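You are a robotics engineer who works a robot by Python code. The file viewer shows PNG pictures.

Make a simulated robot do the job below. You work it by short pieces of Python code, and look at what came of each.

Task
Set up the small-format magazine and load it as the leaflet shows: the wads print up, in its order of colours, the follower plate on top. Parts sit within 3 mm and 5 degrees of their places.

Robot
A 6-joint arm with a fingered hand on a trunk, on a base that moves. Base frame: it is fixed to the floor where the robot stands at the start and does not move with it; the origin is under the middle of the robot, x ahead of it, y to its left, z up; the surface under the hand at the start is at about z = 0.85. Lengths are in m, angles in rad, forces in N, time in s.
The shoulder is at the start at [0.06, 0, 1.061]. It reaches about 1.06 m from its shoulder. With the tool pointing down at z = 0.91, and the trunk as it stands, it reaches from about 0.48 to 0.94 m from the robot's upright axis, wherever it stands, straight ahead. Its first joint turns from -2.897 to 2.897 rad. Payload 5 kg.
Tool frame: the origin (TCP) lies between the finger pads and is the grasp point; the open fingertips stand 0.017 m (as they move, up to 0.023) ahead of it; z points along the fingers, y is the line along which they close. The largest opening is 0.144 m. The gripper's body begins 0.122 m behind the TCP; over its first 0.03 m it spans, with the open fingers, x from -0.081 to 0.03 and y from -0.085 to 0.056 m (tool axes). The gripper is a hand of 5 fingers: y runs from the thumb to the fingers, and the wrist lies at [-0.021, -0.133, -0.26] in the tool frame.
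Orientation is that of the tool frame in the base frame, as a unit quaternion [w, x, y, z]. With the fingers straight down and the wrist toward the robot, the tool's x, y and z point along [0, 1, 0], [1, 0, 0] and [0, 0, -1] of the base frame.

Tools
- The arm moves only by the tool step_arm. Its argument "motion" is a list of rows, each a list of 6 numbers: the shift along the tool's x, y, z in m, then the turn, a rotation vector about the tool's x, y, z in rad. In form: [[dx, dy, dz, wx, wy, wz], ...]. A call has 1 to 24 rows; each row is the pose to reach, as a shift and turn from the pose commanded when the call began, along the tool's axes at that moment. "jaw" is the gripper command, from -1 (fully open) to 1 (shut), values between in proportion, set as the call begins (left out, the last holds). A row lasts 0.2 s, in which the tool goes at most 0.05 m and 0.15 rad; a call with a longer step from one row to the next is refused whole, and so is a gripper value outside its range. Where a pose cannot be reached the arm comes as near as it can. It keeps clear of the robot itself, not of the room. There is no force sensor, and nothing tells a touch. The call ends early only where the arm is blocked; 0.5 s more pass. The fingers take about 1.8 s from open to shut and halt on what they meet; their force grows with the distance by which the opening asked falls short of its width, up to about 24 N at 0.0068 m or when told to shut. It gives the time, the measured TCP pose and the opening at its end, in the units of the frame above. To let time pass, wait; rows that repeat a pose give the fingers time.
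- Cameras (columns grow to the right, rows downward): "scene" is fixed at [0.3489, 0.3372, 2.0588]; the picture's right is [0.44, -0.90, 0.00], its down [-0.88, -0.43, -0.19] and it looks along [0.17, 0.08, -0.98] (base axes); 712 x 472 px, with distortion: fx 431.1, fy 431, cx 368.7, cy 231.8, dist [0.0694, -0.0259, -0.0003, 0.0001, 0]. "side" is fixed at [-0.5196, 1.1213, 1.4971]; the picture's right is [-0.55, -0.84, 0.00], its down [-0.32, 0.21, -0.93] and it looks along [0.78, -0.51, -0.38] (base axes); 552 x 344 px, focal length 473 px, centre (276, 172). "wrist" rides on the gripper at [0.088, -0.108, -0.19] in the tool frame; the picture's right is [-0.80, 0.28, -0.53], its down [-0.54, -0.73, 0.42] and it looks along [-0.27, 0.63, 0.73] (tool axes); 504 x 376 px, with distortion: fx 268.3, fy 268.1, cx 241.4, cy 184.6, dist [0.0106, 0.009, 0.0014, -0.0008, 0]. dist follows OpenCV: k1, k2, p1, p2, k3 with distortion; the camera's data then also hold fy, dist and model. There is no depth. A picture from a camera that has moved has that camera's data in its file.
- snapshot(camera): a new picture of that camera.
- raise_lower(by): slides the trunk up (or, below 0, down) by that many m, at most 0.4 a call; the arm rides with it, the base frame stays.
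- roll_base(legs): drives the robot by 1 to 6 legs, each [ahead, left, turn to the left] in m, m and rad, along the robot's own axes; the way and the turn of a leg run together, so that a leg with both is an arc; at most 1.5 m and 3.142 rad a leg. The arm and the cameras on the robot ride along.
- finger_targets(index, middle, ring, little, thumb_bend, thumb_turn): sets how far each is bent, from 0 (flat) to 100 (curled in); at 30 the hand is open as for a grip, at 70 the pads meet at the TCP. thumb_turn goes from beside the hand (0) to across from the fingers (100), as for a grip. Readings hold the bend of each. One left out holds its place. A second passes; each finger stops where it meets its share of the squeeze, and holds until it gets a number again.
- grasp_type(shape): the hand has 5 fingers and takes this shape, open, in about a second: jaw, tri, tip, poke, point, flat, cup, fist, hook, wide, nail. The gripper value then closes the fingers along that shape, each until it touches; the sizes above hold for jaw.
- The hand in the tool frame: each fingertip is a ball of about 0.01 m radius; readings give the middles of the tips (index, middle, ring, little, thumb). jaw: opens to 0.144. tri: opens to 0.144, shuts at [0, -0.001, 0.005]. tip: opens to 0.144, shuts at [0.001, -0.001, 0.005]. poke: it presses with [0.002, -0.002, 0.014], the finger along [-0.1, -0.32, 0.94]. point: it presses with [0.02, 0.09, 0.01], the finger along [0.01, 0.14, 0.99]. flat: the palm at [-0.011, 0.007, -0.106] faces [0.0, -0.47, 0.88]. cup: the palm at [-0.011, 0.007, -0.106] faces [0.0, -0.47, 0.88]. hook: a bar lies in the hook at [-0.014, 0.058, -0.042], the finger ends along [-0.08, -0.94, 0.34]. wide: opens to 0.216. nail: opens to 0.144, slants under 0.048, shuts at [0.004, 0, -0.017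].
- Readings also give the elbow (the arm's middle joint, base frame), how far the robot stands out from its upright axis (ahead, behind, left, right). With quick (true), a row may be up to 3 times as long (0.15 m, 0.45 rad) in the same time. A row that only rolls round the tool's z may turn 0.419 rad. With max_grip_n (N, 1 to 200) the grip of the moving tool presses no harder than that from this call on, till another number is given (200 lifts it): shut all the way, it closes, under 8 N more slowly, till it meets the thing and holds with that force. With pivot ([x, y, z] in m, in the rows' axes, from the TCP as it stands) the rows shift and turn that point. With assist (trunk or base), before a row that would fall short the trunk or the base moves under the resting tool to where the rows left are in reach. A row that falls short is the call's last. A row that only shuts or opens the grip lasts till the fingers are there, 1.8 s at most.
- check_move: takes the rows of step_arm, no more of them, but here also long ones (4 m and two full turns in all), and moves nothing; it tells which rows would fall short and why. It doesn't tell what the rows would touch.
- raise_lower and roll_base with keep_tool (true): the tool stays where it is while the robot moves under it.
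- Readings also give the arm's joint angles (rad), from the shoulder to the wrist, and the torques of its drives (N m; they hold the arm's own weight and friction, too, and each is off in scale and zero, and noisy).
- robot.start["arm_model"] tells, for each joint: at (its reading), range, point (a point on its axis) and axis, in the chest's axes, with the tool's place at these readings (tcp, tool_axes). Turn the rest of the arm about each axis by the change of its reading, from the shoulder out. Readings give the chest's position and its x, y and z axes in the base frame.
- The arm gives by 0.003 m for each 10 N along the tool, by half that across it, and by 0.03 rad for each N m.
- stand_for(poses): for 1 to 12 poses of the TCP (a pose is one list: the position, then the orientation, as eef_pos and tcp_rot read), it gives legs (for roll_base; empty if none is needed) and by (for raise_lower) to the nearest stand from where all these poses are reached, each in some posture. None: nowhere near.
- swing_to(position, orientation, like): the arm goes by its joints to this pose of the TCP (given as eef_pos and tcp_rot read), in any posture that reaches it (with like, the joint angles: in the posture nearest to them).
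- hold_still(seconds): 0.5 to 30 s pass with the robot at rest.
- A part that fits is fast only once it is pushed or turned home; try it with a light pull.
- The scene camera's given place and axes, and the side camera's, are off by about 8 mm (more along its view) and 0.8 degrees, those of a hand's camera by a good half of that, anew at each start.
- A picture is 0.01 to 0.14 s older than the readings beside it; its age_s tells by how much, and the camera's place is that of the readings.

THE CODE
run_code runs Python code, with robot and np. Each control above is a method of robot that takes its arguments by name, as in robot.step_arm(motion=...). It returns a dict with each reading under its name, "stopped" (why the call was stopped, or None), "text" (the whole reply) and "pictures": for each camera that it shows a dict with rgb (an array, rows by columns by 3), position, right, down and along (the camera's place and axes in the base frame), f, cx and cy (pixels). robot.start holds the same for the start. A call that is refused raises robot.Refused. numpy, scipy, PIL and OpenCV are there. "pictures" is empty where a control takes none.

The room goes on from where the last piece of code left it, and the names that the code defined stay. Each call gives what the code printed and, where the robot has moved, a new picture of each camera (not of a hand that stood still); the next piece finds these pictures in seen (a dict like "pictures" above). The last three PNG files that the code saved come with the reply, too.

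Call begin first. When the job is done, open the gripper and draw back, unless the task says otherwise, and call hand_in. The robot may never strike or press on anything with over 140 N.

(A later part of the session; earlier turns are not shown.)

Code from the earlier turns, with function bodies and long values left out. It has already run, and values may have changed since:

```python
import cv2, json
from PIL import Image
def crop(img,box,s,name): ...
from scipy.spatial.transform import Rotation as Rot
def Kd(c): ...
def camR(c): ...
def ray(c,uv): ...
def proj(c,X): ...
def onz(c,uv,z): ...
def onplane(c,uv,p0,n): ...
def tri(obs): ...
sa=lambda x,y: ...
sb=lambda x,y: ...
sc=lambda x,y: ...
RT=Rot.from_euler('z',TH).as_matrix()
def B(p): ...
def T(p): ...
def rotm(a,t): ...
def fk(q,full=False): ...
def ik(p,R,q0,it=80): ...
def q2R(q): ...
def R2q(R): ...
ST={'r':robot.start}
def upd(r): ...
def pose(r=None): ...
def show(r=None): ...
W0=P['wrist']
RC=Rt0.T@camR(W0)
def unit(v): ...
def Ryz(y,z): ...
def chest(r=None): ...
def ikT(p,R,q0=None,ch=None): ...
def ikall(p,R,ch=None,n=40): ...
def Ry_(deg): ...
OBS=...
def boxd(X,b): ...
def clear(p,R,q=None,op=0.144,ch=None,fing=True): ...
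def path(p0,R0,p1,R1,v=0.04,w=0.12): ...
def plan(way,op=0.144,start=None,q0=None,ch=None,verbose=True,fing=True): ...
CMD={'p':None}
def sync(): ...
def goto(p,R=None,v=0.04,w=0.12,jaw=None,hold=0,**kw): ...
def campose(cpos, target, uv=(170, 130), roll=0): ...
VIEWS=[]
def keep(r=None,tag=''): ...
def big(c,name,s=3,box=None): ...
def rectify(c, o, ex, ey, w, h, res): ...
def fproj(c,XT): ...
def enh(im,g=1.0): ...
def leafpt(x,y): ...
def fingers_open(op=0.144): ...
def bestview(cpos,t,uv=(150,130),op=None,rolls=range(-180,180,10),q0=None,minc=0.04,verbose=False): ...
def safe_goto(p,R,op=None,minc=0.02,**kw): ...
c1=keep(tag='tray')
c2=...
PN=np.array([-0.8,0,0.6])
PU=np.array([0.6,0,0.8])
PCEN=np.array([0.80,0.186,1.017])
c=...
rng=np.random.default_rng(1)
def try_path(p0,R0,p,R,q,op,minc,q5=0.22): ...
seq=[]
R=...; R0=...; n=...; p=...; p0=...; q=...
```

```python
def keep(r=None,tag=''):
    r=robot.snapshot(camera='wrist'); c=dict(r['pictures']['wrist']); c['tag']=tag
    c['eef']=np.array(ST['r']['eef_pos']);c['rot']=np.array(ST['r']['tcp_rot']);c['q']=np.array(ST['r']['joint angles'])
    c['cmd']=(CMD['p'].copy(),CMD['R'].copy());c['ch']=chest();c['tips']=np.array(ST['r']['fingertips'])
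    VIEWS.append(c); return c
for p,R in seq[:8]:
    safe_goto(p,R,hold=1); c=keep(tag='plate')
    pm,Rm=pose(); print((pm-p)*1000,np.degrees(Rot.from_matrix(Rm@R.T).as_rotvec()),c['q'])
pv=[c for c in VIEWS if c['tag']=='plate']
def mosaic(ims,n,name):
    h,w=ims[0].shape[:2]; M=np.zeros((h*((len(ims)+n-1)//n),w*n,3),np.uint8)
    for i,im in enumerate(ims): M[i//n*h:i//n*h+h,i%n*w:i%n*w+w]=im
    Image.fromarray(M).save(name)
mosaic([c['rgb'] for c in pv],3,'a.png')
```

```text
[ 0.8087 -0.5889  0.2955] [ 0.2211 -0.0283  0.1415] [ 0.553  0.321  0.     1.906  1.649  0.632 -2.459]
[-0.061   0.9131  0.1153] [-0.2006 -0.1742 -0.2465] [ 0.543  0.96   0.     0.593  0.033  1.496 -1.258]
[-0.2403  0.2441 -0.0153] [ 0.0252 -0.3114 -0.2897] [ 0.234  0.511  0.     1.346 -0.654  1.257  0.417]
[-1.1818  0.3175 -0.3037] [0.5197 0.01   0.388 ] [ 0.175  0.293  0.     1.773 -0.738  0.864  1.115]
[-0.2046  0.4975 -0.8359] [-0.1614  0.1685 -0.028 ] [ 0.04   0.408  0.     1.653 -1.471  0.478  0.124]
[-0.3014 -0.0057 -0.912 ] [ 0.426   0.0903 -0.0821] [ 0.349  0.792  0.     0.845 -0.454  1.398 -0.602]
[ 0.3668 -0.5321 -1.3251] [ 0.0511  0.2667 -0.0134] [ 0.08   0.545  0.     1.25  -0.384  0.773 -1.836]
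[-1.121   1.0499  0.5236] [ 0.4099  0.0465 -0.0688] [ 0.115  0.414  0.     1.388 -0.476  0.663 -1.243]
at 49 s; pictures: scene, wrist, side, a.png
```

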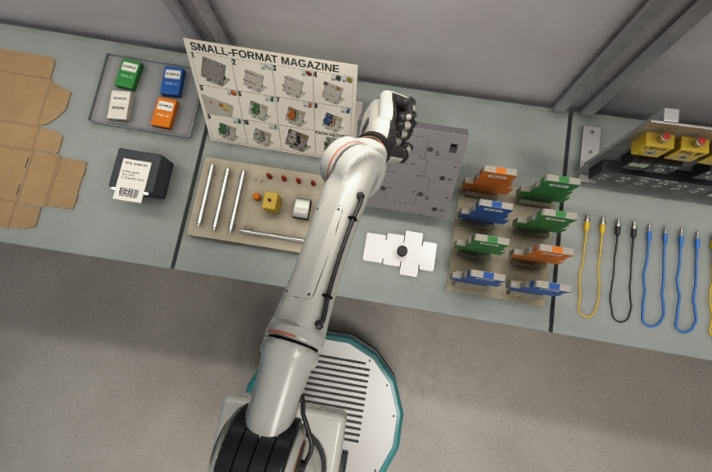

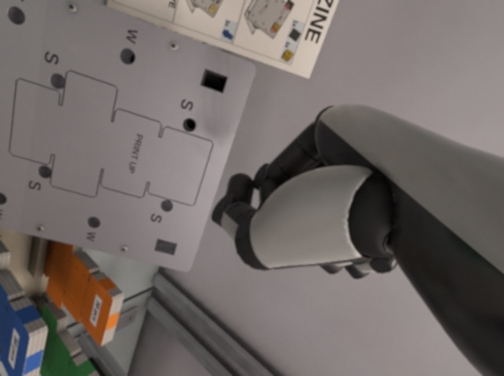

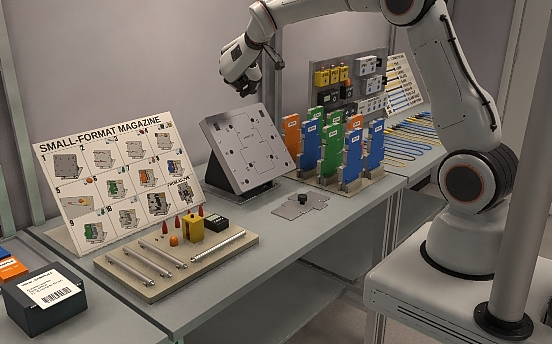

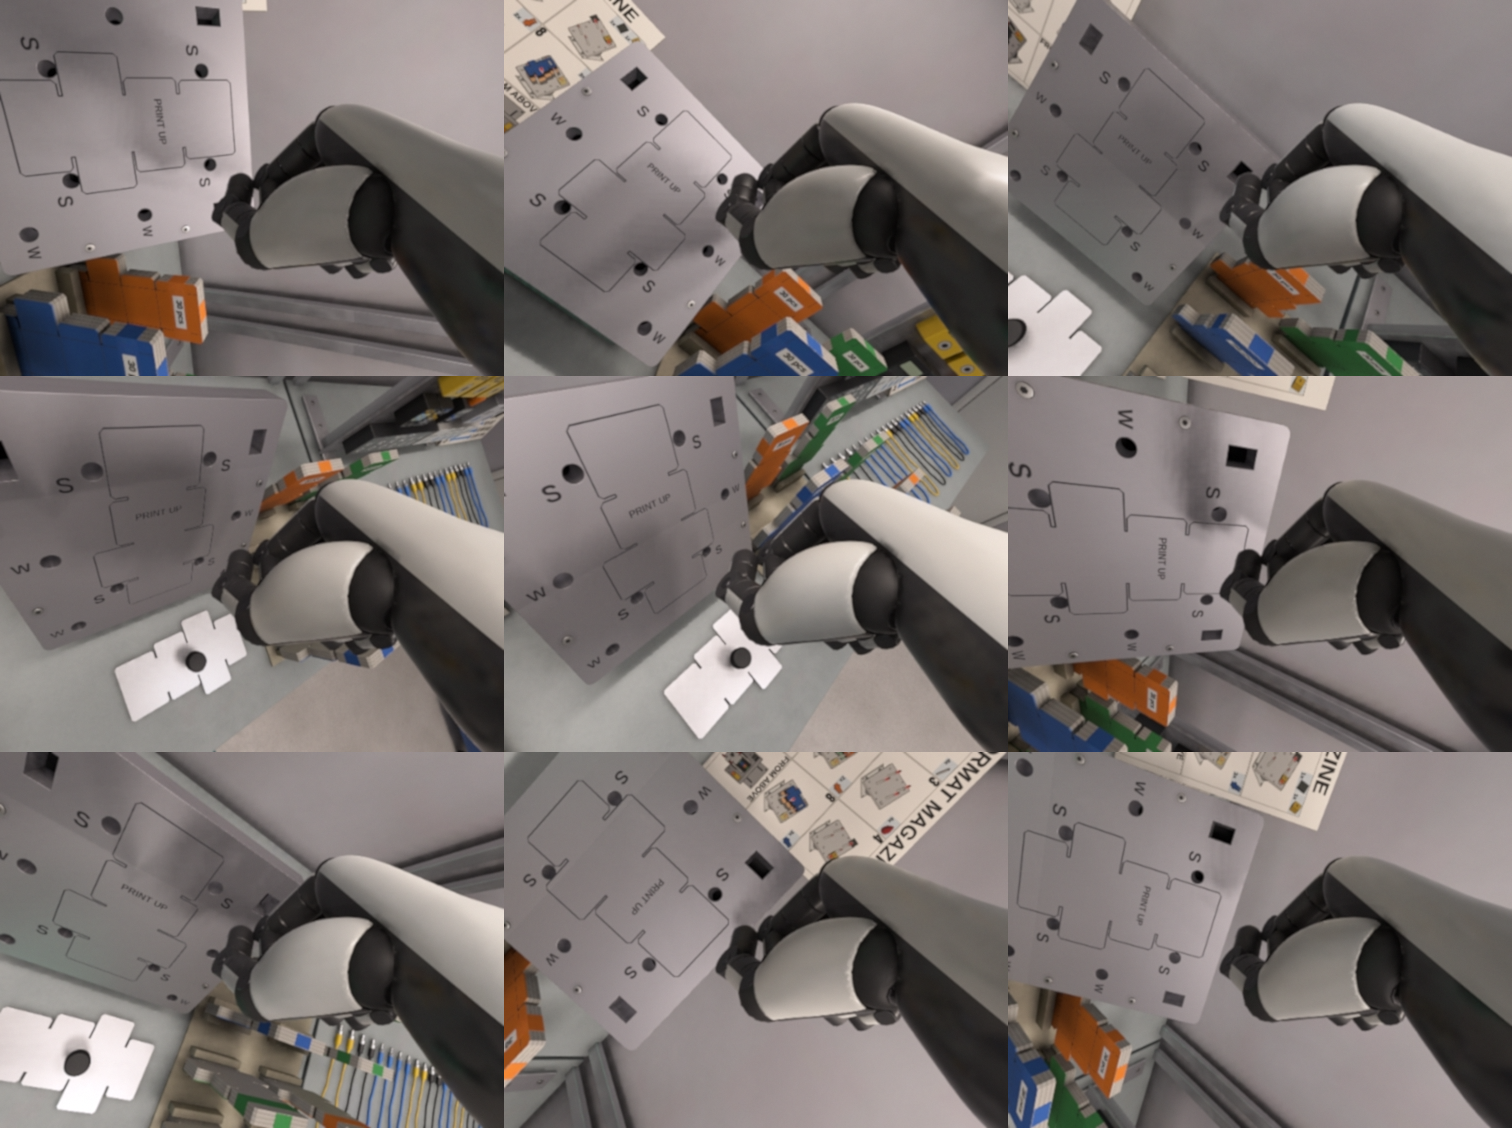

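```python
# plate frame: X to the right (-l), Y up the slope, Z out (normal)
def plate_R(slope,yaw=0,roll=0):
    s=np.radians(slope); U=np.array([np.cos(s),0,np.sin(s)]);N=np.array([-np.sin(s),0,np.cos(s)])
    return Rot.from_euler('z',yaw,degrees=True).as_matrix()@np.array([[0,-1,0],U,N]).T@Rot.from_euler('z',roll,degrees=True).as_matrix()
PR=plate_R(53.1);PO=np.array([0.8042,0.1863,1.0224])
def rect_plate(c,res=0.0005,x0=-0.135,y1=0.13,w=0.27,h=0.27,z=0):
    return rectify(c,PO+PR@[x0,y1,z],PR[:,0],-PR[:,1],w,h,res)
mosaic([rect_plate(c) for c in pv],3,'a.png')
```

```text
at 49 s; pictures: a.png
```

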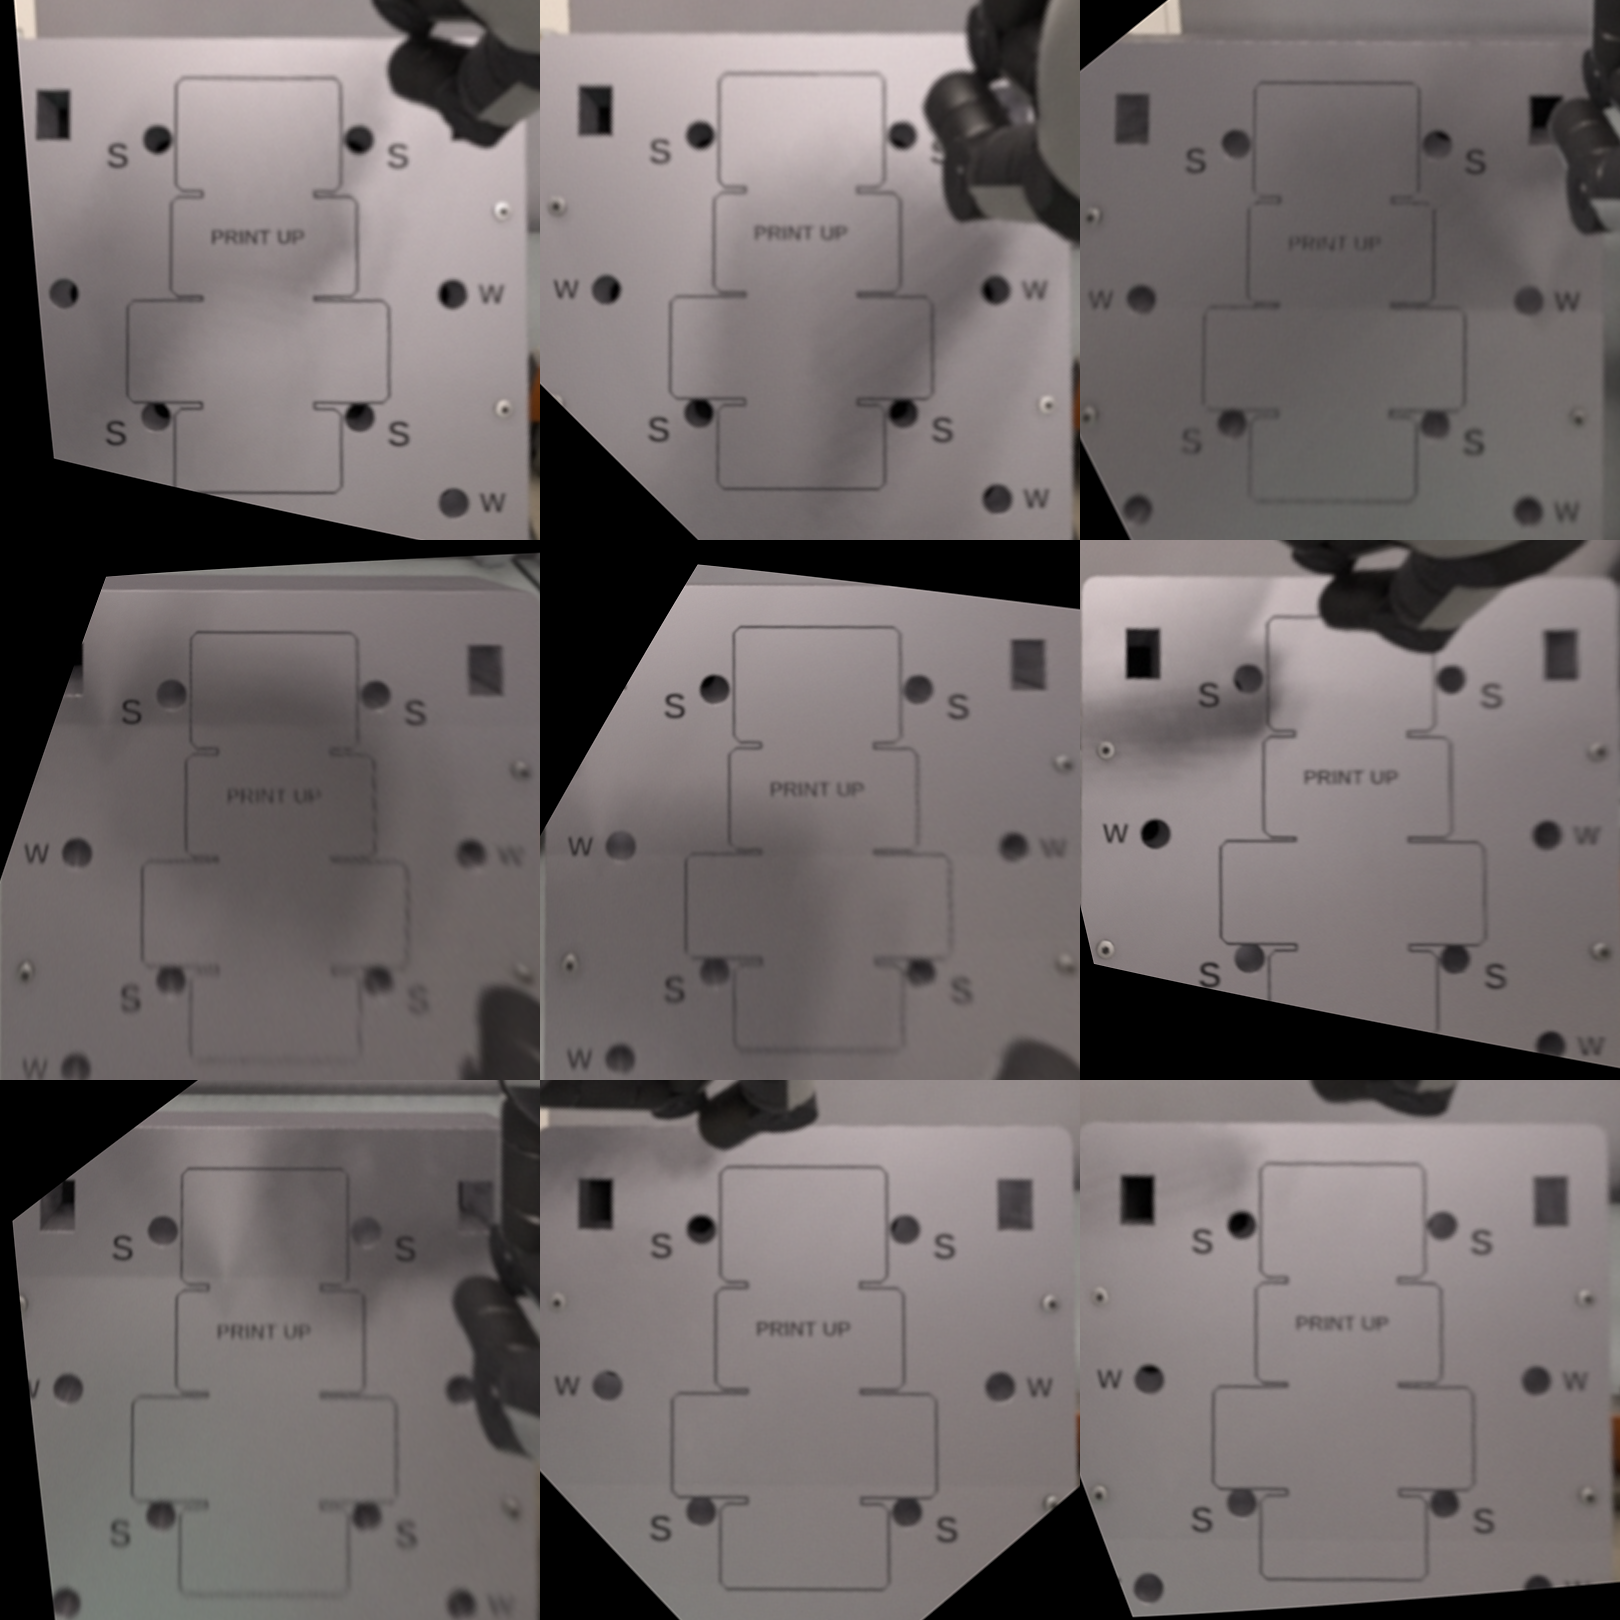

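```python
from scipy.optimize import least_squares
from scipy import ndimage as ndi
def gray(im): return im.astype(np.float32)@np.array([0.33,0.34,0.33],np.float32)
def hp(im):
    g=np.log(gray(im)+10); g=cv2.GaussianBlur(g,(0,0),1.0)
    bg=cv2.morphologyEx(g,cv2.MORPH_CLOSE,cv2.getStructuringElement(cv2.MORPH_ELLIPSE,(15,15)))
    return np.minimum(bg-g,0.5)
def subpk(r):
    _,m,_,(x,y)=cv2.minMaxLoc(r)
    if 0<x<r.shape[1]-1 and 0<y<r.shape[0]-1:
        dx=(r[y,x-1]-r[y,x+1])/(2*(r[y,x-1]-2*r[y,x]+r[y,x+1]));dy=(r[y-1,x]-r[y+1,x])/(2*(r[y-1,x]-2*r[y,x]+r[y+1,x]))
        return m,x+dx,y+dy
    return 0,x,y
def match(ref,im,xy,h=18,s=20,ctr=None):
    x,y=xy;cx,cy=ctr or xy
    t=ref[y-h:y+h+1,x-h:x+h+1]
    pad=h+s+5; imp=np.pad(im,pad)
    w=imp[pad+cy-h-s:pad+cy+h+s+1,pad+cx-h-s:pad+cx+h+s+1]
    m,px,py=subpk(cv2.matchTemplate(w,t,cv2.TM_CCOEFF_NORMED))
    return m,np.array([cx-s+px,cy-s+py])
FE=[(121,166),(405,166),(121,448),(405,450),(28,305),(500,307),(240,249),(290,249),(188,94),(340,94),(139,320),(390,320),(137,410),(393,410),(188,501),(341,501),(195,205),(332,205),(195,308),(334,308),(203,421),(327,421)]
def pix2pl(xy,res=0.0005): return np.array([-0.135+xy[0]*res,0.13-xy[1]*res,0])
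RI=[hp(rect_plate(c)) for c in pv]
obs=[]
for i,c in enumerate(pv):
    ms=[match(RI[7],RI[i],f) for f in FE]
    d=np.array([m[1]-f for m,f in zip(ms,FE)]);sc_=np.array([m[0] for m in ms])
    med=np.median(d[sc_>0.6],axis=0)
    good=(sc_>0.6)&(np.linalg.norm(d-med,axis=1)<6)
    print(i,good.sum(),med)
    for j in np.where(good)[0]:
        obs.append((i,j,fproj(c,PO+PR@pix2pl(ms[j][1]))[0]))
# mean of two readings of the tool pose
offs=[q2R(c['rot']).T@(c['position']-c['eef']) for c in VIEWS]; PCn=np.mean(offs,0)
RCn=Rot.from_matrix([q2R(c['rot']).T@camR(c) for c in VIEWS]).mean().as_matrix()
print(PCn,np.std(offs,0),np.degrees(np.std([Rot.from_matrix(RCn.T@q2R(c['rot']).T@camR(c)).as_rotvec() for c in VIEWS],0)))
def toolpose(c):
    R1=q2R(c['rot']);R2=camR(c)@RCn.T
    R=Rot.from_matrix([R1,R2]).mean().as_matrix()
    p=(c['eef']+c['position']-R@PCn)/2
    return T(p),RT.T@R
def pj(Xc,c=W0):
    K,d=Kd(c);z=np.maximum(Xc[...,2],1e-4);x=Xc[...,0]/z;y=Xc[...,1]/z;r2=x*x+y*y
    f=1+d[0]*r2+d[1]*r2*r2
    return np.stack([K[0,0]*(x*f+2*d[2]*x*y+d[3]*(r2+2*x*x))+K[0,2],K[1,1]*(y*f+d[2]*(r2+2*y*y)+2*d[3]*x*y)+K[1,2]],-1)
rv=lambda v:Rot.from_rotvec(v).as_matrix()
def bundle(pv,obs,F0,sp=0.0006,sr=0.001):
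    TP=[toolpose(c) for c in pv];n=len(pv);m=len(F0)
    oi=np.array([o[0] for o in obs]);oj=np.array([o[1] for o in obs]);ou=np.array([o[2] for o in obs])
    def un(x): return x[:3],x[3:6],x[6:9],x[9:12],x[12:12+6*n].reshape(n,6),x[12+6*n:].reshape(m,2)
    def cams(x):
        dp,dr,pp,pr,dv,df=un(x)
        Rs=np.array([rv(dv[i,3:])@TP[i][1] for i in range(n)]);ps=np.array([TP[i][0] for i in range(n)])+dv[:,:3]
        return ps+Rs@(PCn+dp),Rs@(rv(dr)@RCn)
    def f(x):
        dp,dr,pp,pr,dv,df=un(x)
        cp,cR=cams(x)
        X=PO+pp+(F0+np.c_[df,np.zeros(m)])@(rv(pr)@PR).T
        Xc=np.einsum('ij,ijk->ik',X[oj]-cp[oi],cR[oi])
        e=(pj(Xc)-ou)/0.2
        e=e/np.sqrt(np.sqrt(1+(e**2).sum(1,keepdims=True)/4))
        return np.r_[e.ravel(),(dv[:,:3]/sp).ravel(),(dv[:,3:]/sr).ravel(),dp/0.005,dr/0.01,(df/0.005).ravel()]
    s=least_squares(f,np.zeros(12+6*n+2*m),x_scale=1e-3)
    cov=np.linalg.inv(s.jac.T@s.jac)
    return un(s.x),cams(s.x),s,np.sqrt(np.diag(cov))
F0=np.array([pix2pl(f) for f in FE])
(dp,dr,pp,pr,dv,df),(cp,cR),s,sd=bundle(pv,obs,F0)
print('cam',dp*1000,np.degrees(dr),'plate',pp*1000,np.degrees(pr),'sd',sd[:12]*1000)
print(dv*1000); print('rms',np.sqrt(np.mean(s.fun[:2*len(obs)]**2))*0.2)
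```

```text
0 20 [ -5.8363 -13.0988]
1 18 [ -2.3558 -16.8167]
2 22 [-9.0815 -6.3387]
3 22 [10.6834  7.852 ]
4 22 [13.7623  0.5136]
5 20 [  8.0768 -12.1068]
6 20 [0.4311 3.4079]
7 22 [ 0.0001 -0.    ]
8 22 [-0.9381 -6.6224]
[ 0.0872 -0.1087 -0.1898] [0.0009 0.001  0.0011] [0.0654 0.0864 0.0794]
cam [ 0.2975 -4.8649 -1.7226] [-0.1156 -0.0438  0.1687] plate [-5.563   0.5463 11.9011] [ 0.0502  1.0252 -0.264 ] sd [ 0.4196  1.0875  1.4809  0.9655  1.5023  1.8035  0.7787  1.1509  1.002  10.5225  1.141   8.2679]
[[-0.3352 -0.2986  0.0503  1.0419  0.2629 -0.7088]
 [ 0.1388  0.4892  0.4329  0.176  -0.1703 -0.0756]
 [-0.3886 -0.4509  0.367   0.2303  0.1972  0.4227]
 [ 0.1528  0.0146  0.1556 -0.1587 -0.4965 -0.1917]
 [ 0.1466  0.1769 -0.4139  0.2213  0.2748 -0.5877]
 [ 0.1057  0.1522  0.0939 -0.3486  0.4932  0.2573]
 [ 0.0855 -0.187  -0.4301 -0.6954 -0.2445  0.7865]
 [ 0.5381  0.2887 -0.126  -0.3879 -0.4074  0.3741]
 [-0.444  -0.1844 -0.1293  0.0358  0.1887 -0.005 ]]
rms 0.0748209533019976
at 49 s; pictures: none, as the robot has not moved
```

```python
CAL={'p':PCn+dp,'R':rv(dr)@RCn}
def mkcam(c,pT,RTc):
    d=dict(c);d['position']=B(pT);Rb=RT@RTc;d['right'],d['down'],d['along']=Rb[:,0],Rb[:,1],Rb[:,2];return d
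def calcam(c):
    p,R=toolpose(c);return mkcam(c,p+R@CAL['p'],R@CAL['R'])
pcs=[mkcam(c,cp[i],cR[i]) for i,c in enumerate(pv)]
FW=PO+pp+(F0+np.c_[df,np.zeros(len(F0))])@(rv(pr)@PR).T   # features in table frame
PO=PO+pp;PR=rv(pr)@PR
print(PO,PR,np.degrees(np.arcsin(PR[2,1])))
res=0.0002
st=np.array([rect_plate(c,res,-0.14,0.125,0.28,0.28) for c in pcs]).astype(np.float32)
g=st.mean(-1); w=(cv2.erode((g>5).astype(np.uint8).transpose(1,2,0),np.ones((9,9))).transpose(2,0,1)>0)
bg=np.array([cv2.medianBlur(x.astype(np.uint8),151) for x in g]).astype(np.float32)+1
nn=np.where(w,g/bg,np.nan)
import warnings; warnings.simplefilter('ignore')
TM=np.nan_to_num(np.nanmedian(nn,0),nan=1)
Image.fromarray(np.clip(TM*200,0,255).astype(np.uint8)).save('a.png')
```

```text
[0.7986 0.1868 1.0343] [[-0.0046  0.6146 -0.7888]
 [-1.     -0.0035  0.0031]
 [-0.0008  0.7888  0.6146]] 52.074613539223805
at 49 s; pictures: a.png
```

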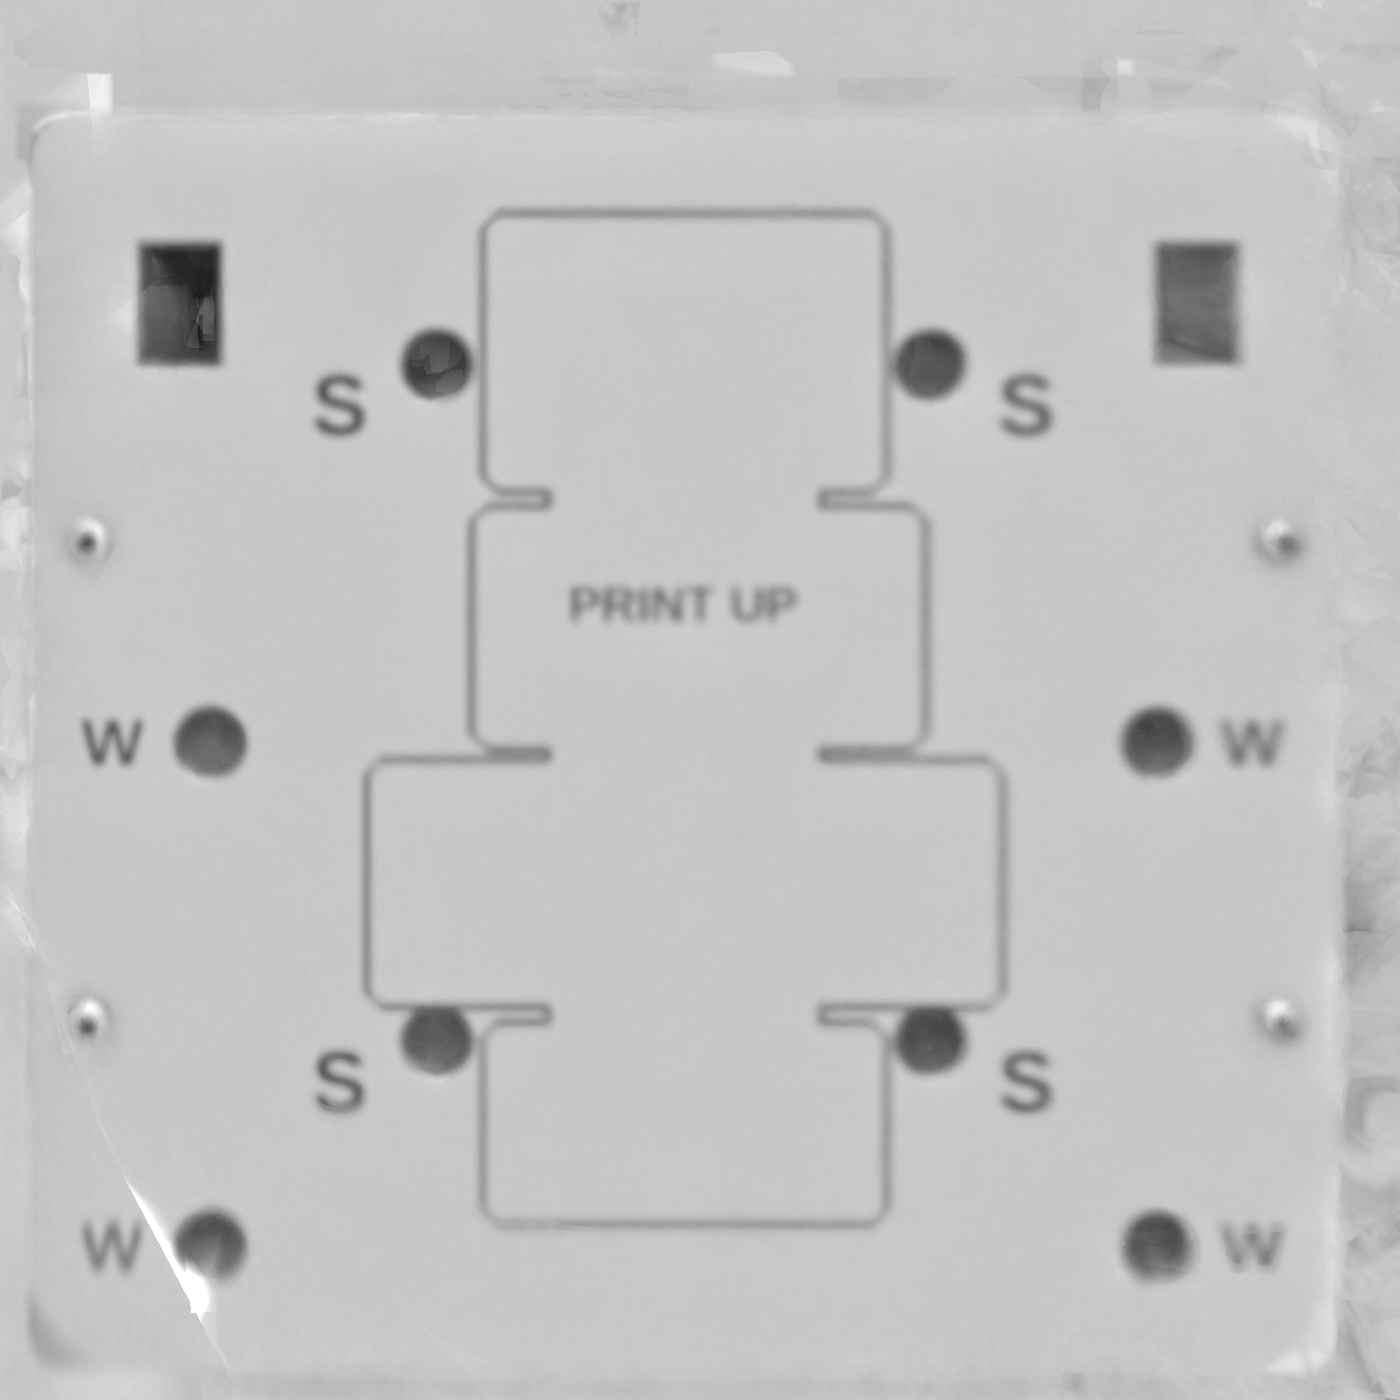

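```python
def fitcirc(img,c0,r0,skip=None):
    c=np.array(c0,float);r=r0
    for _ in range(4):
        pts=[]
        for a in np.radians(np.arange(0,360,6)):
            t=np.arange(r-9,r+9,0.25);d=np.array([np.cos(a),np.sin(a)])
            pr_=ndi.map_coordinates(img,[c[1]+t*d[1],c[0]+t*d[0]],order=1)
            gq=ndi.gaussian_filter1d(pr_,4,order=1)
            pts.append(c+d*t[gq.argmax()])
        pts=np.array(pts)
        s=least_squares(lambda x:np.linalg.norm(pts-x[:2],axis=1)-x[2],[*c,r],loss='cauchy',f_scale=0.4);c=s.x[:2];r=s.x[2]
    return c,r
HC=[]
for c0 in [(436,363),(930,363),(437,1039),(931,1039),(210,741),(1157,741)]:
    c_,r_=fitcirc(TM,c0,35);print(c_,r_*0.4);HC.append(c_)
HC=np.array(HC);cen=HC[:4].mean(0)
ang=np.mean([np.arctan2(HC[1,1]-HC[0,1],HC[1,0]-HC[0,0]),np.arctan2(HC[3,1]-HC[2,1],HC[3,0]-HC[2,0]),np.arctan2(HC[5,1]-HC[4,1],HC[5,0]-HC[4,0])]);print(cen,np.degrees(ang))
PO=PO+PR@np.array([-0.14+cen[0]*res,0.125-cen[1]*res,0]);PR=PR@rv([0,0,-ang])
tm2=lambda x,y:np.array([(x-cen[0])*0.2,(cen[1]-y)*0.2])
print('holes',[tm2(*h) for h in HC])
def edges(prof,sig=2):
    gq=ndi.gaussian_filter1d(prof,sig,order=1);return gq.argmin(),gq.argmax()
for x0 in (180,1198):
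    a,b=edges(TM[280:330,x0-70:x0+70].mean(0));c_,d_=edges(TM[210:400,x0-25:x0+25].mean(1))
    print('sq',tm2(x0-70+a,210+c_),tm2(x0-70+b,210+d_))
for n_,xy in dict(TL=(483,213),TR=(886,213),BL=(483,1224),BR=(886,1224),wingTL=(367,760),wingBR=(1003,1007),midL=(472,506),midR=(926,748)).items():print(n_,tm2(*xy))
print(PO,PR)
def rect_plate(c,res=0.0005,x0=-0.135,y1=0.13,w=0.27,h=0.27,z=0):
    return rectify(c,PO+PR@[x0,y1,z],PR[:,0],-PR[:,1],w,h,res)
st=np.array([rect_plate(c) for c in pcs]).astype(np.float32)
g=st.mean(-1); w=(cv2.erode((g>5).astype(np.uint8).transpose(1,2,0),np.ones((5,5))).transpose(2,0,1)>0)
bg=np.array([cv2.medianBlur(x.astype(np.uint8),61) for x in g]).astype(np.float32)+1
TM5=np.nan_to_num(np.nanmedian(np.where(w,g/bg,np.nan),0),nan=1)
REF=hp(np.repeat((TM5*130)[...,None],3,2))
FEp=[(x,y) for x,y in np.round((np.array([(FW[j]-PO)@PR for j in range(len(FW))])[:,:2]*[1,-1]+[0.135,0.13])/0.0005).astype(int)]
for xy in [(112,1246),(1252,1246)]:
    m=tm2(*xy)/1000;FEp.append((int(round((m[0]+0.135)/0.0005)),int(round((0.13-m[1])/0.0005))))
FEp=[(max(19,min(520,x)),min(520,y)) for x,y in FEp]
FP=np.array([pix2pl(f) for f in FEp])
def plate_obs(c,thr=0.7,s=10):
    im=hp(rect_plate(c));ms=[match(REF,im,f,s=s) for f in FEp]
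    d=np.array([m[1]-f for m,f in zip(ms,FEp)]);sc_=np.array([m[0] for m in ms])
    if (sc_>thr).sum()==0:return [],[],None
    med=np.median(d[sc_>thr],axis=0);good=np.where((sc_>thr)&(np.linalg.norm(d-med,axis=1)<2.5))[0]
    return good,np.array([fproj(c,PO+PR@pix2pl(ms[j][1]))[0] for j in good]),med*0.5
def locate(c,sp=0.001,sr=0.002,verbose=True):
    # refine the tool pose of view c against the plate; returns camera dict with tp,tR
    p,R=toolpose(c);cc=calcam(c);good,uv,med=plate_obs(cc)
    x=np.zeros(6)
    if len(good)>=2:
        X=PO+FP[good]@PR.T
        def f(x):
            Rr=rv(x[3:])@R;e=(pj((X-(p+x[:3]+Rr@CAL['p']))@(Rr@CAL['R']))-uv)/0.15
            e=e/np.sqrt(np.sqrt(1+(e**2).sum(1,keepdims=True)/2))
            return np.r_[e.ravel(),x[:3]/sp,x[3:]/sr]
        s=least_squares(f,x,x_scale=1e-3);x=s.x
        if verbose:print('locate n=%d'%len(good),'dp',np.round(x[:3]*1000,2),'dr',np.round(np.degrees(x[3:]),2),'rms %.2f'%(np.sqrt(np.mean(s.fun[:-6]**2))*.15))
    elif verbose:print('locate: no features')
    p=p+x[:3];R=rv(x[3:])@R
    cc=mkcam(c,p+R@CAL['p'],R@CAL['R']);cc['tp'],cc['tR']=p,R;return cc
for c in pv: locate(c)
```

```text
[435.8929 364.4492] 14.10772649848375
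[930.462  363.9374] 13.727449918764961
[ 437.5579 1039.3815] 13.917843442086971
[ 932.2358 1039.6069] 13.829023805617135
[209.9287 742.1549] 14.189211797476279
[1156.7586  743.2277] 14.01290917076718
[684.0372 701.8438] 0.010577808085769984
holes [array([-49.6288,  67.4789]), array([49.285 , 67.5813]), array([-49.2959, -67.5076]), array([ 49.6397, -67.5526]), array([-94.8217,  -8.0622]), array([94.5443, -8.2768])]
sq [-109.2074   91.5688] [-92.8074  67.3688]
sq [94.3926 91.7688] [110.7926  67.5688]
TL [-40.2074  97.7688]
TR [40.3926 97.7688]
BL [ -40.2074 -104.4312]
BR [  40.3926 -104.4312]
wingTL [-63.4074 -11.6312]
wingBR [ 63.7926 -61.0312]
midL [-42.4074  39.1688]
midR [48.3926 -9.2312]
[0.7892 0.1901 1.0222] [[-0.0047  0.6146 -0.7888]
 [-1.     -0.0037  0.0031]
 [-0.001   0.7888  0.6146]]
locate n=21 dp [-0.27 -0.4  -0.02] dr [ 0.1   0.01 -0.01] rms 0.07
locate n=22 dp [0.12 0.47 0.39] dr [ 0.02 -0.04  0.01] rms 0.05
locate n=23 dp [-0.31 -0.52  0.4 ] dr [0.04 0.01 0.05] rms 0.08
locate n=23 dp [0.14 0.08 0.28] dr [-0.01 -0.04 -0.02] rms 0.08
locate n=23 dp [ 0.21  0.2  -0.29] dr [ 0.01  0.07 -0.04] rms 0.07
locate n=20 dp [0.15 0.21 0.14] dr [-0.04  0.04  0.05] rms 0.08
locate n=21 dp [ 0.11 -0.17 -0.31] dr [-0.06 -0.01  0.06] rms 0.06
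locate n=22 dp [ 0.59  0.35 -0.09] dr [-0.04  0.    0.03] rms 0.03
locate n=22 dp [-0.41 -0.23 -0.1 ] dr [ 0.02  0.03 -0.01] rms 0.05
at 49 s; pictures: none, as the robot has not moved
```

```python
OBS['plate']=(PO+PR@[0,-0.008,-0.0125],PR,np.array([0.131,0.126,0.0125]))
def pick_views(specs,op=None,minc=0.035,rolls=range(-180,180,15)):
    out=[];p0,R0=pose();q=np.array(ST['r']['joint angles'])
    for cpos,t,uv in specs:
        best=None
        for roll in rolls:
            p,R=campose(np.array(cpos),np.array(t),uv,roll)
            if min(v[0] for v in clear(p,R,None,op).values())<minc: continue
            qn=try_path(p0,R0,p,R,q,op,minc)
            if qn is None:continue
            cost=np.abs(qn-q).sum()
            if best is None or cost<best[0]:best=(cost,p,R,qn,roll)
        if best is None: print('none for',cpos);continue
        _,p0,R0,q,roll=best;out.append((p0,R0));print(roll,np.round(q,2))
    return out
goto(CMD['p']+[-0.12,0.2,0.03])
vs=pick_views([([0.58,0.52,1.16],[0.69,0.53,0.87],(130,170)),([0.63,0.66,1.18],[0.68,0.66,0.87],(130,170)),([0.50,0.70,1.12],[0.68,0.66,0.87],(130,170)),([0.56,0.72,1.10],[0.70,0.52,0.88],(130,170)),([0.45,0.55,1.04],[0.70,0.53,0.88],(130,170))])
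```

```text
-45 [-0.2   0.52  0.    1.59 -0.21  0.61 -0.81]
-45 [-0.37  0.81  0.    1.1  -0.41  1.11 -0.67]
-120 [-0.72  0.66  0.    1.45 -0.94  0.73 -0.87]
-135 [-0.67  0.96  0.    1.02 -1.3   1.42 -0.84]
-150 [-0.71  0.52  0.    2.07 -2.23  0.67 -0.17]
at 51 s; pictures: scene, wrist, side
```

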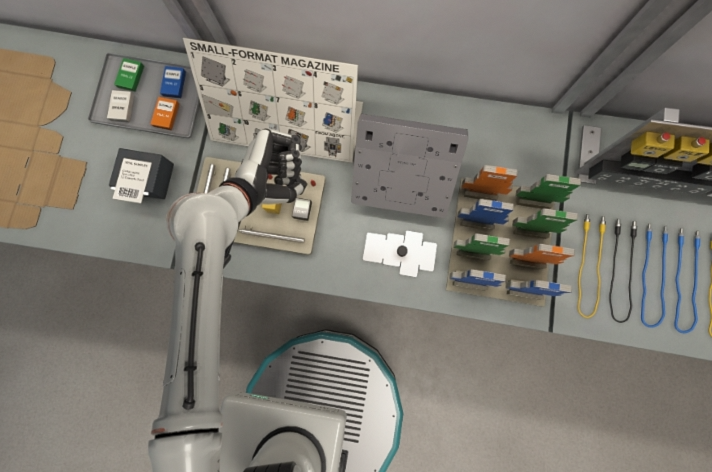

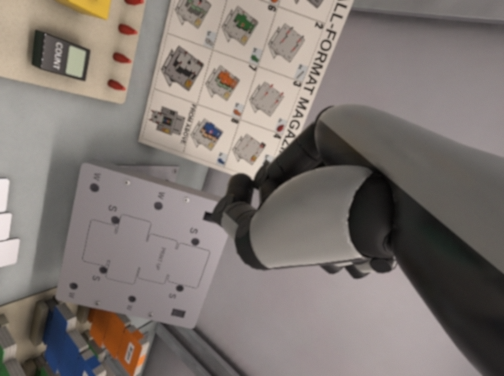

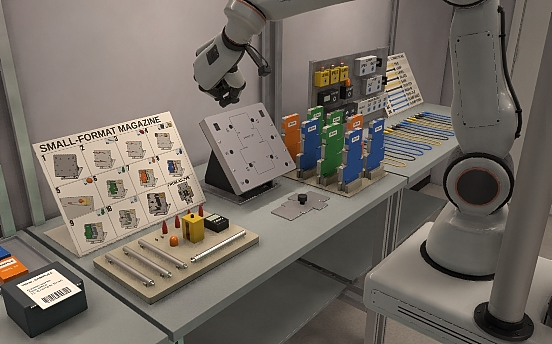

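```python
tv=[]
for p,R in vs:
    safe_goto(p,R,hold=1); tv.append(calcam(keep(tag='tray')))
goto(CMD['p']+[0,0,0.08])
tv=[calcam(c1),calcam(c2)]+tv
mosaic([c['rgb'] for c in tv[2:]],3,'a.png')
def rect_top(c,z,a1=0.83,l1=0.79,w=0.40,h=0.27,res=0.0005): return rectify(c,[a1,l1,z],[0,-1,0],[-1,0,0],w,h,res)
mosaic([rect_top(c,0.866) for c in tv[1:]],2,'b.png')
```

```text
at 62 s; pictures: scene, wrist, side, a.png, b.png
```

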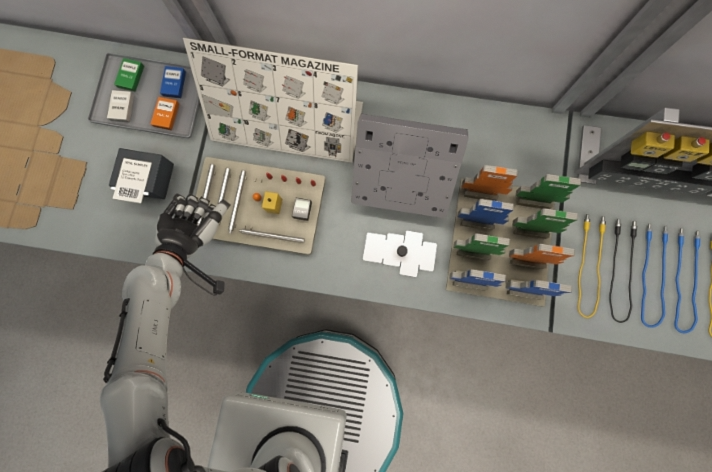

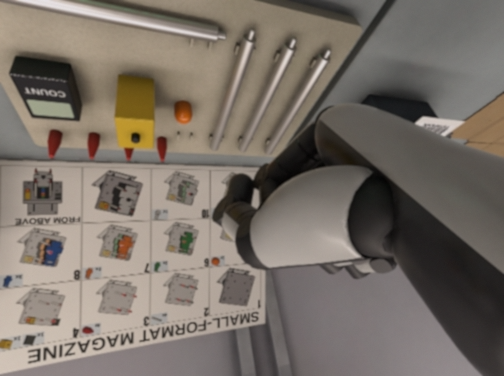

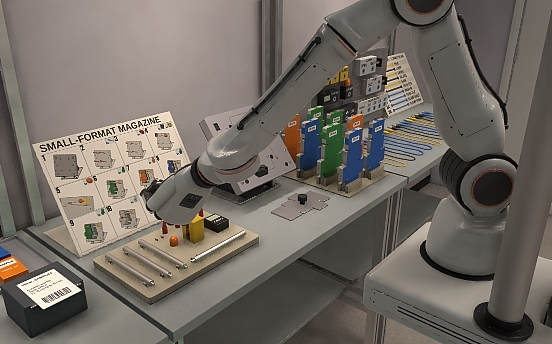

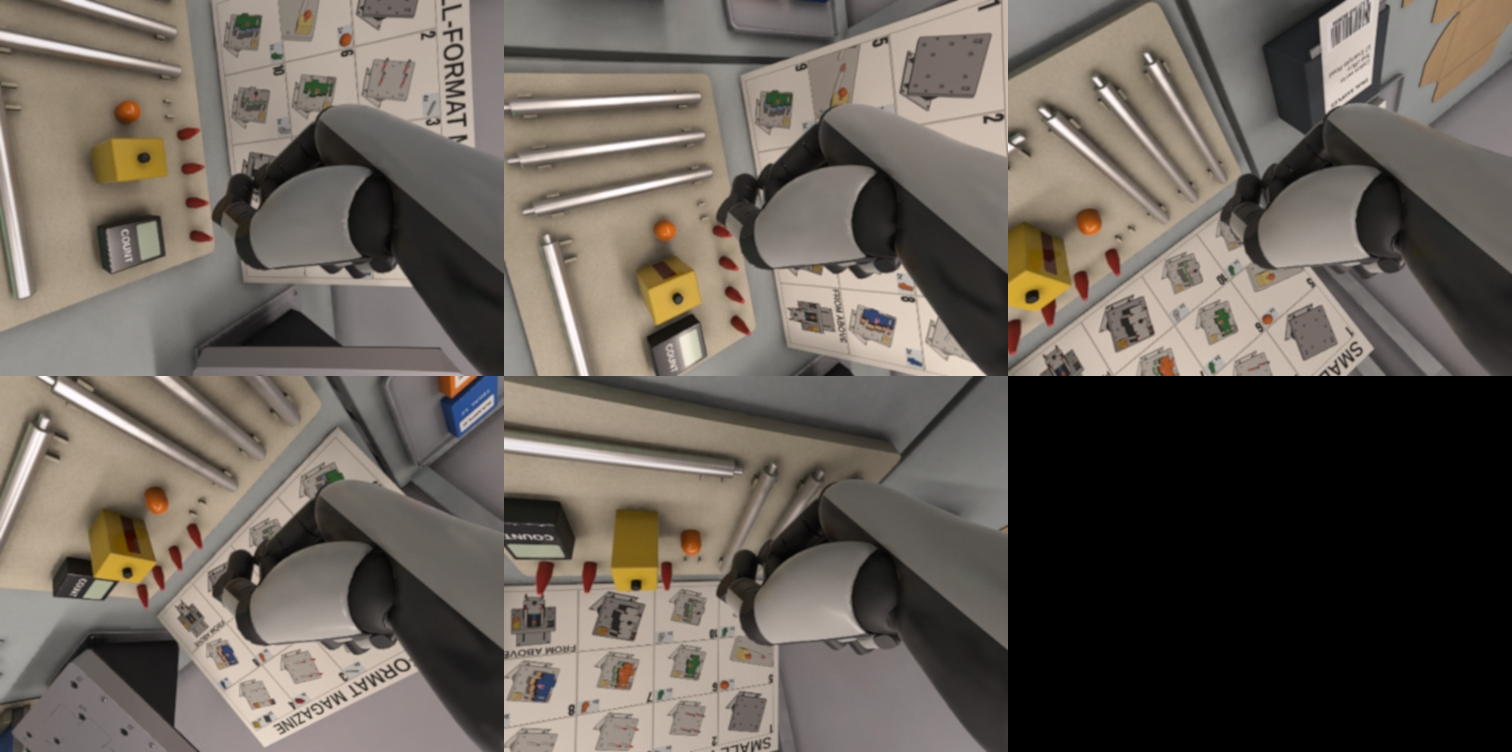

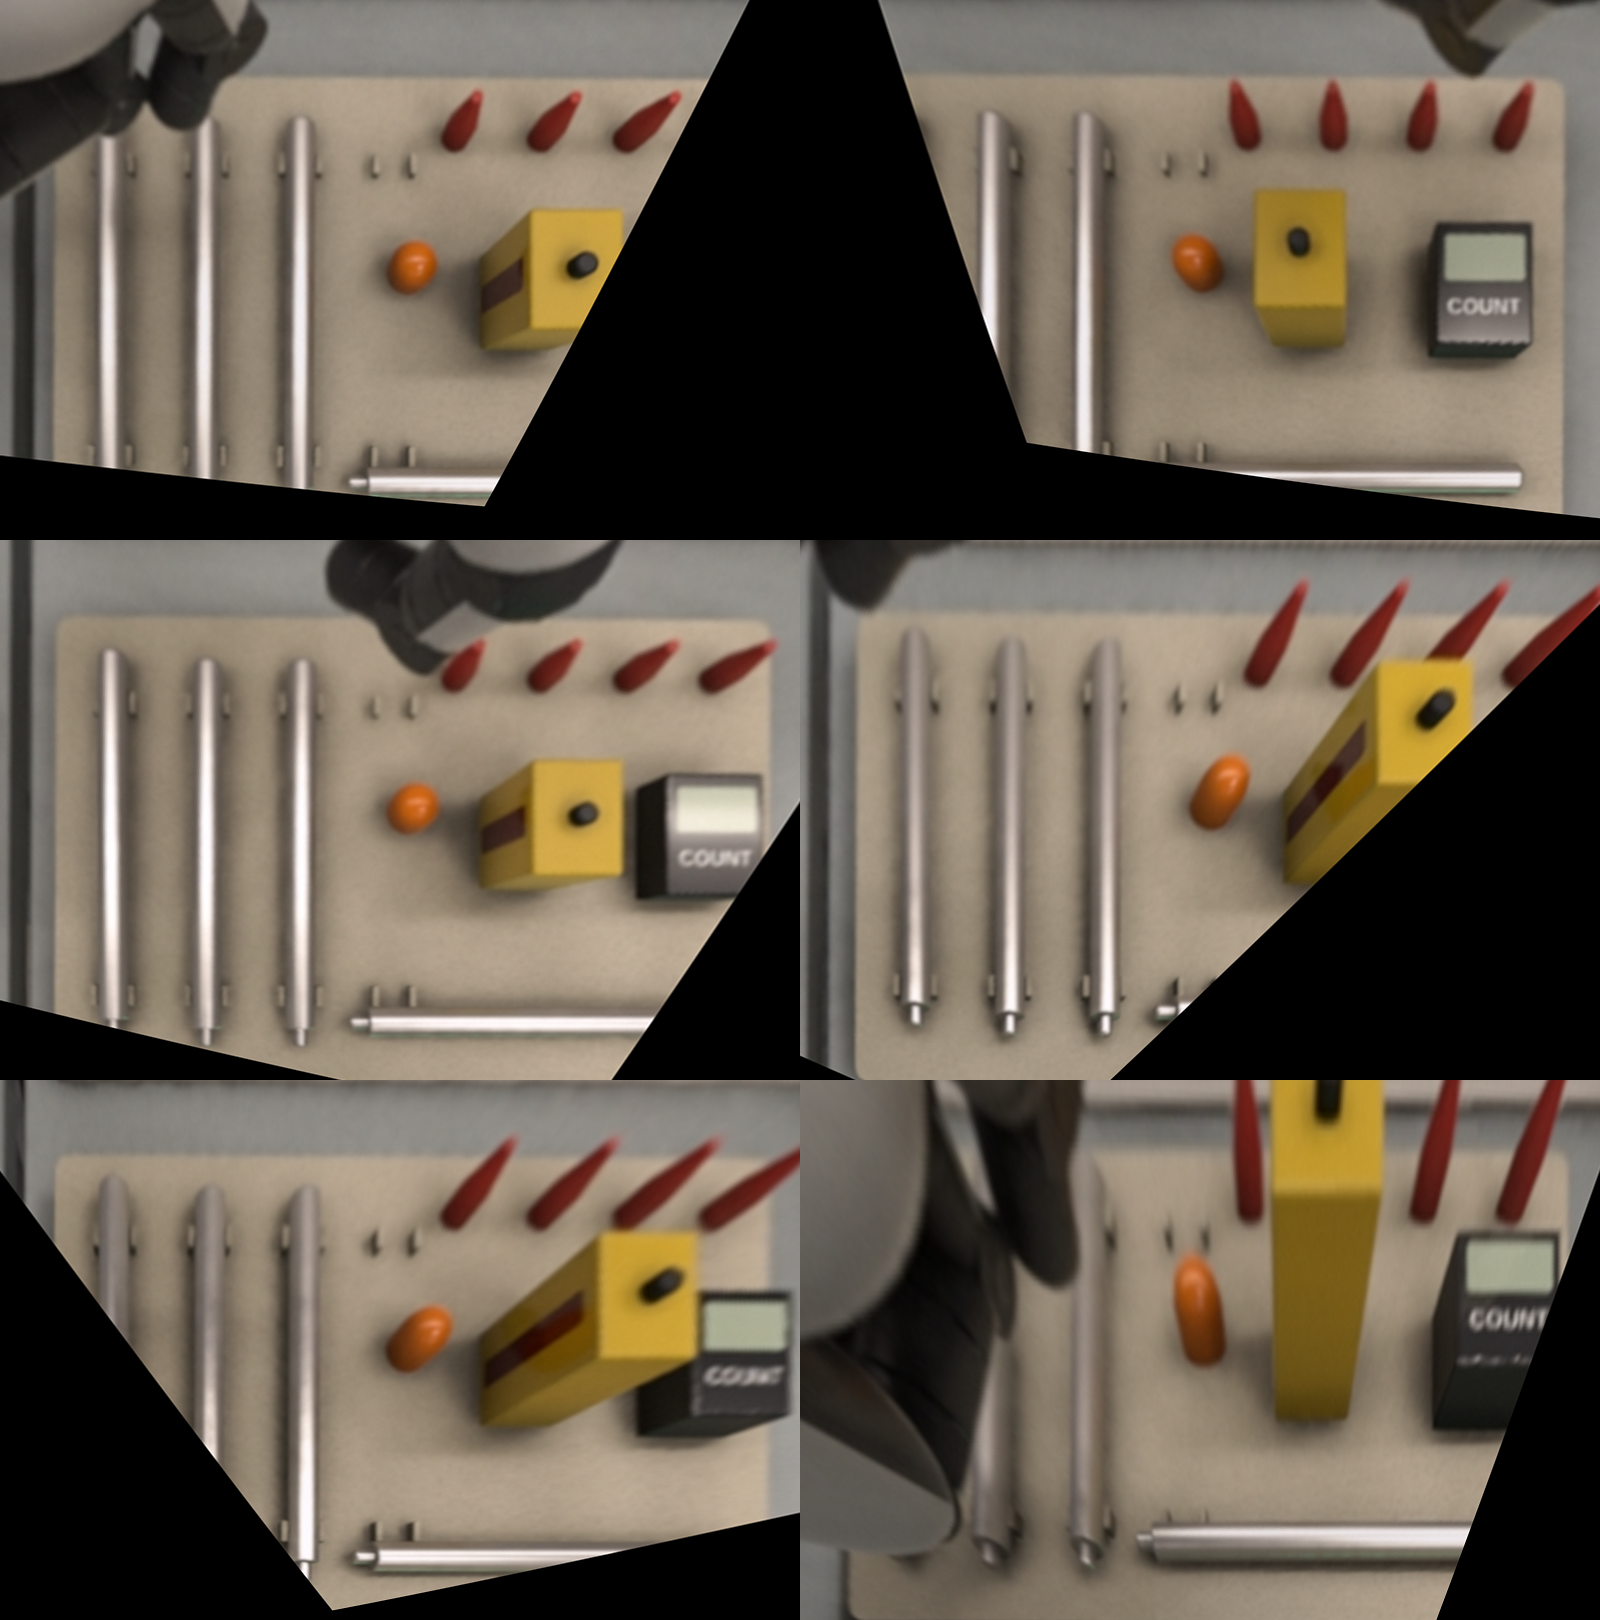

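```python
def triT(obs):
    A=np.zeros((3,3));b=np.zeros(3);rs=[]
    for c,X in obs:
        o=T(c['position']);v=unit(np.array(X)-o);M=np.eye(3)-np.outer(v,v);A+=M;b+=M@o;rs.append((o,M))
    X=np.linalg.solve(A,b)
    return X,np.round([1000*np.linalg.norm(M@(X-o)) for o,M in rs],1)
def mos(x,y):
    i=int(y//540)*2+int(x//800);return tv[1+i],np.array([0.83-(y%540)*0.0005,0.79-(x%800)*0.0005,0.866])
picks={'sTL':[(532,210),(1256,190),(533,761),(1380,661),(600,1232)],'sTR':[(1346,190),(622,761),(1472,661),(697,1232)],
'sBL':[(532,328),(1256,305),(533,875),(1379,783),(600,1358),(1272,1192)],'sBR':[(1346,305),(622,875),(697,1358),(1382,1192)],
'stud':[(586,263),(1297,239),(586,813),(1442,702),(671,1280)],
'cTL':[(1437,224),(668,775),(1458,1233)],'cTR':[(1532,224),(762,775),(790,1293)],'cBL':[(1437,342),(668,892),(692,1415)],'cBR':[(1532,342),(790,1415)],
't1':[(477,96),(1236,85),(480,644),(1303,584),(513,1140)],'t2':[(576,96),(1333,85),(577,644),(1404,584),(614,1140)],'t3':[(677,96),(1430,86),(675,645),(1504,585),(716,1140)],'t4':[(1528,87),(771,645)],
'sbotBL':[(482,349),(1273,346),(481,889),(1285,884),(481,1426),(1276,1419)],'sbotBR':[(1346,346),(1348,1419)],'cbotBL':[(1431,357),(637,897),(638,1435),(1433,1429)],
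'r3stud':[(301,1043),(1104,1031),(1087,1556)],'r2stud':[(206,1043),(1010,1030),(991,1555)],'r4stud':[(351,482),(351,1022),(1157,1011),(356,1556),(1139,1540)]}
for k,v in picks.items(): print(k,*triT([mos(*p) for p in v]))
crop(tv[6]['rgb'],(0,40,330,230),5,'a.png')
crop(tv[5]['rgb'],(0,0,320,250),5,'b.png')
```

```text
sTL [0.7001 0.5518 0.9318] [0.7 0.6 0.2 1.2 1.5]
sTR [0.7002 0.517  0.9317] [0.4 0.6 0.8 1.1]
sBL [0.655  0.5517 0.9313] [0.8 1.  0.3 1.1 1.1 0.7]
sBR [0.6552 0.517  0.9309] [0.8 0.9 0.5 0.4]
stud [0.6775 0.5351 0.9396] [0.6 0.8 0.3 0.8 1.1]
cTL [0.7043 0.4754 0.895 ] [0.7 0.7 0.4]
cTR [0.7045 0.4325 0.8942] [0.5 1.  0.7]
cBL [0.6511 0.4753 0.8938] [0.7 1.2 0.9]
cBR [0.6509 0.4328 0.8937] [0.6 0.6]
t1 [0.7585 0.5645 0.9069] [0.4 0.2 0.4 0.6 1.1]
t2 [0.7583 0.5225 0.9072] [0.4 0.4 0.4 0.8 1.3]
t3 [0.7577 0.4805 0.9077] [0.9 0.6 0.7 0.6 1.6]
t4 [0.7566 0.4393 0.9091] [0.2 0.2]
sbotBL [0.6549 0.5517 0.8713] [1.  1.3 0.4 1.1 1.3 0.5]
sbotBR [0.656  0.5169 0.8698] [0.2 0.2]
cbotBL [0.6509 0.4749 0.8701] [0.4 0.9 0.3 0.3]
r3stud [0.5808 0.6402 0.8786] [0.4 0.8 1.1]
r2stud [0.5811 0.6852 0.8787] [1.  0.6 1.5]
r4stud [0.5903 0.6159 0.877 ] [0.5 0.1 0.7 1.  0.2]
at 62 s; pictures: a.png, b.png
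```

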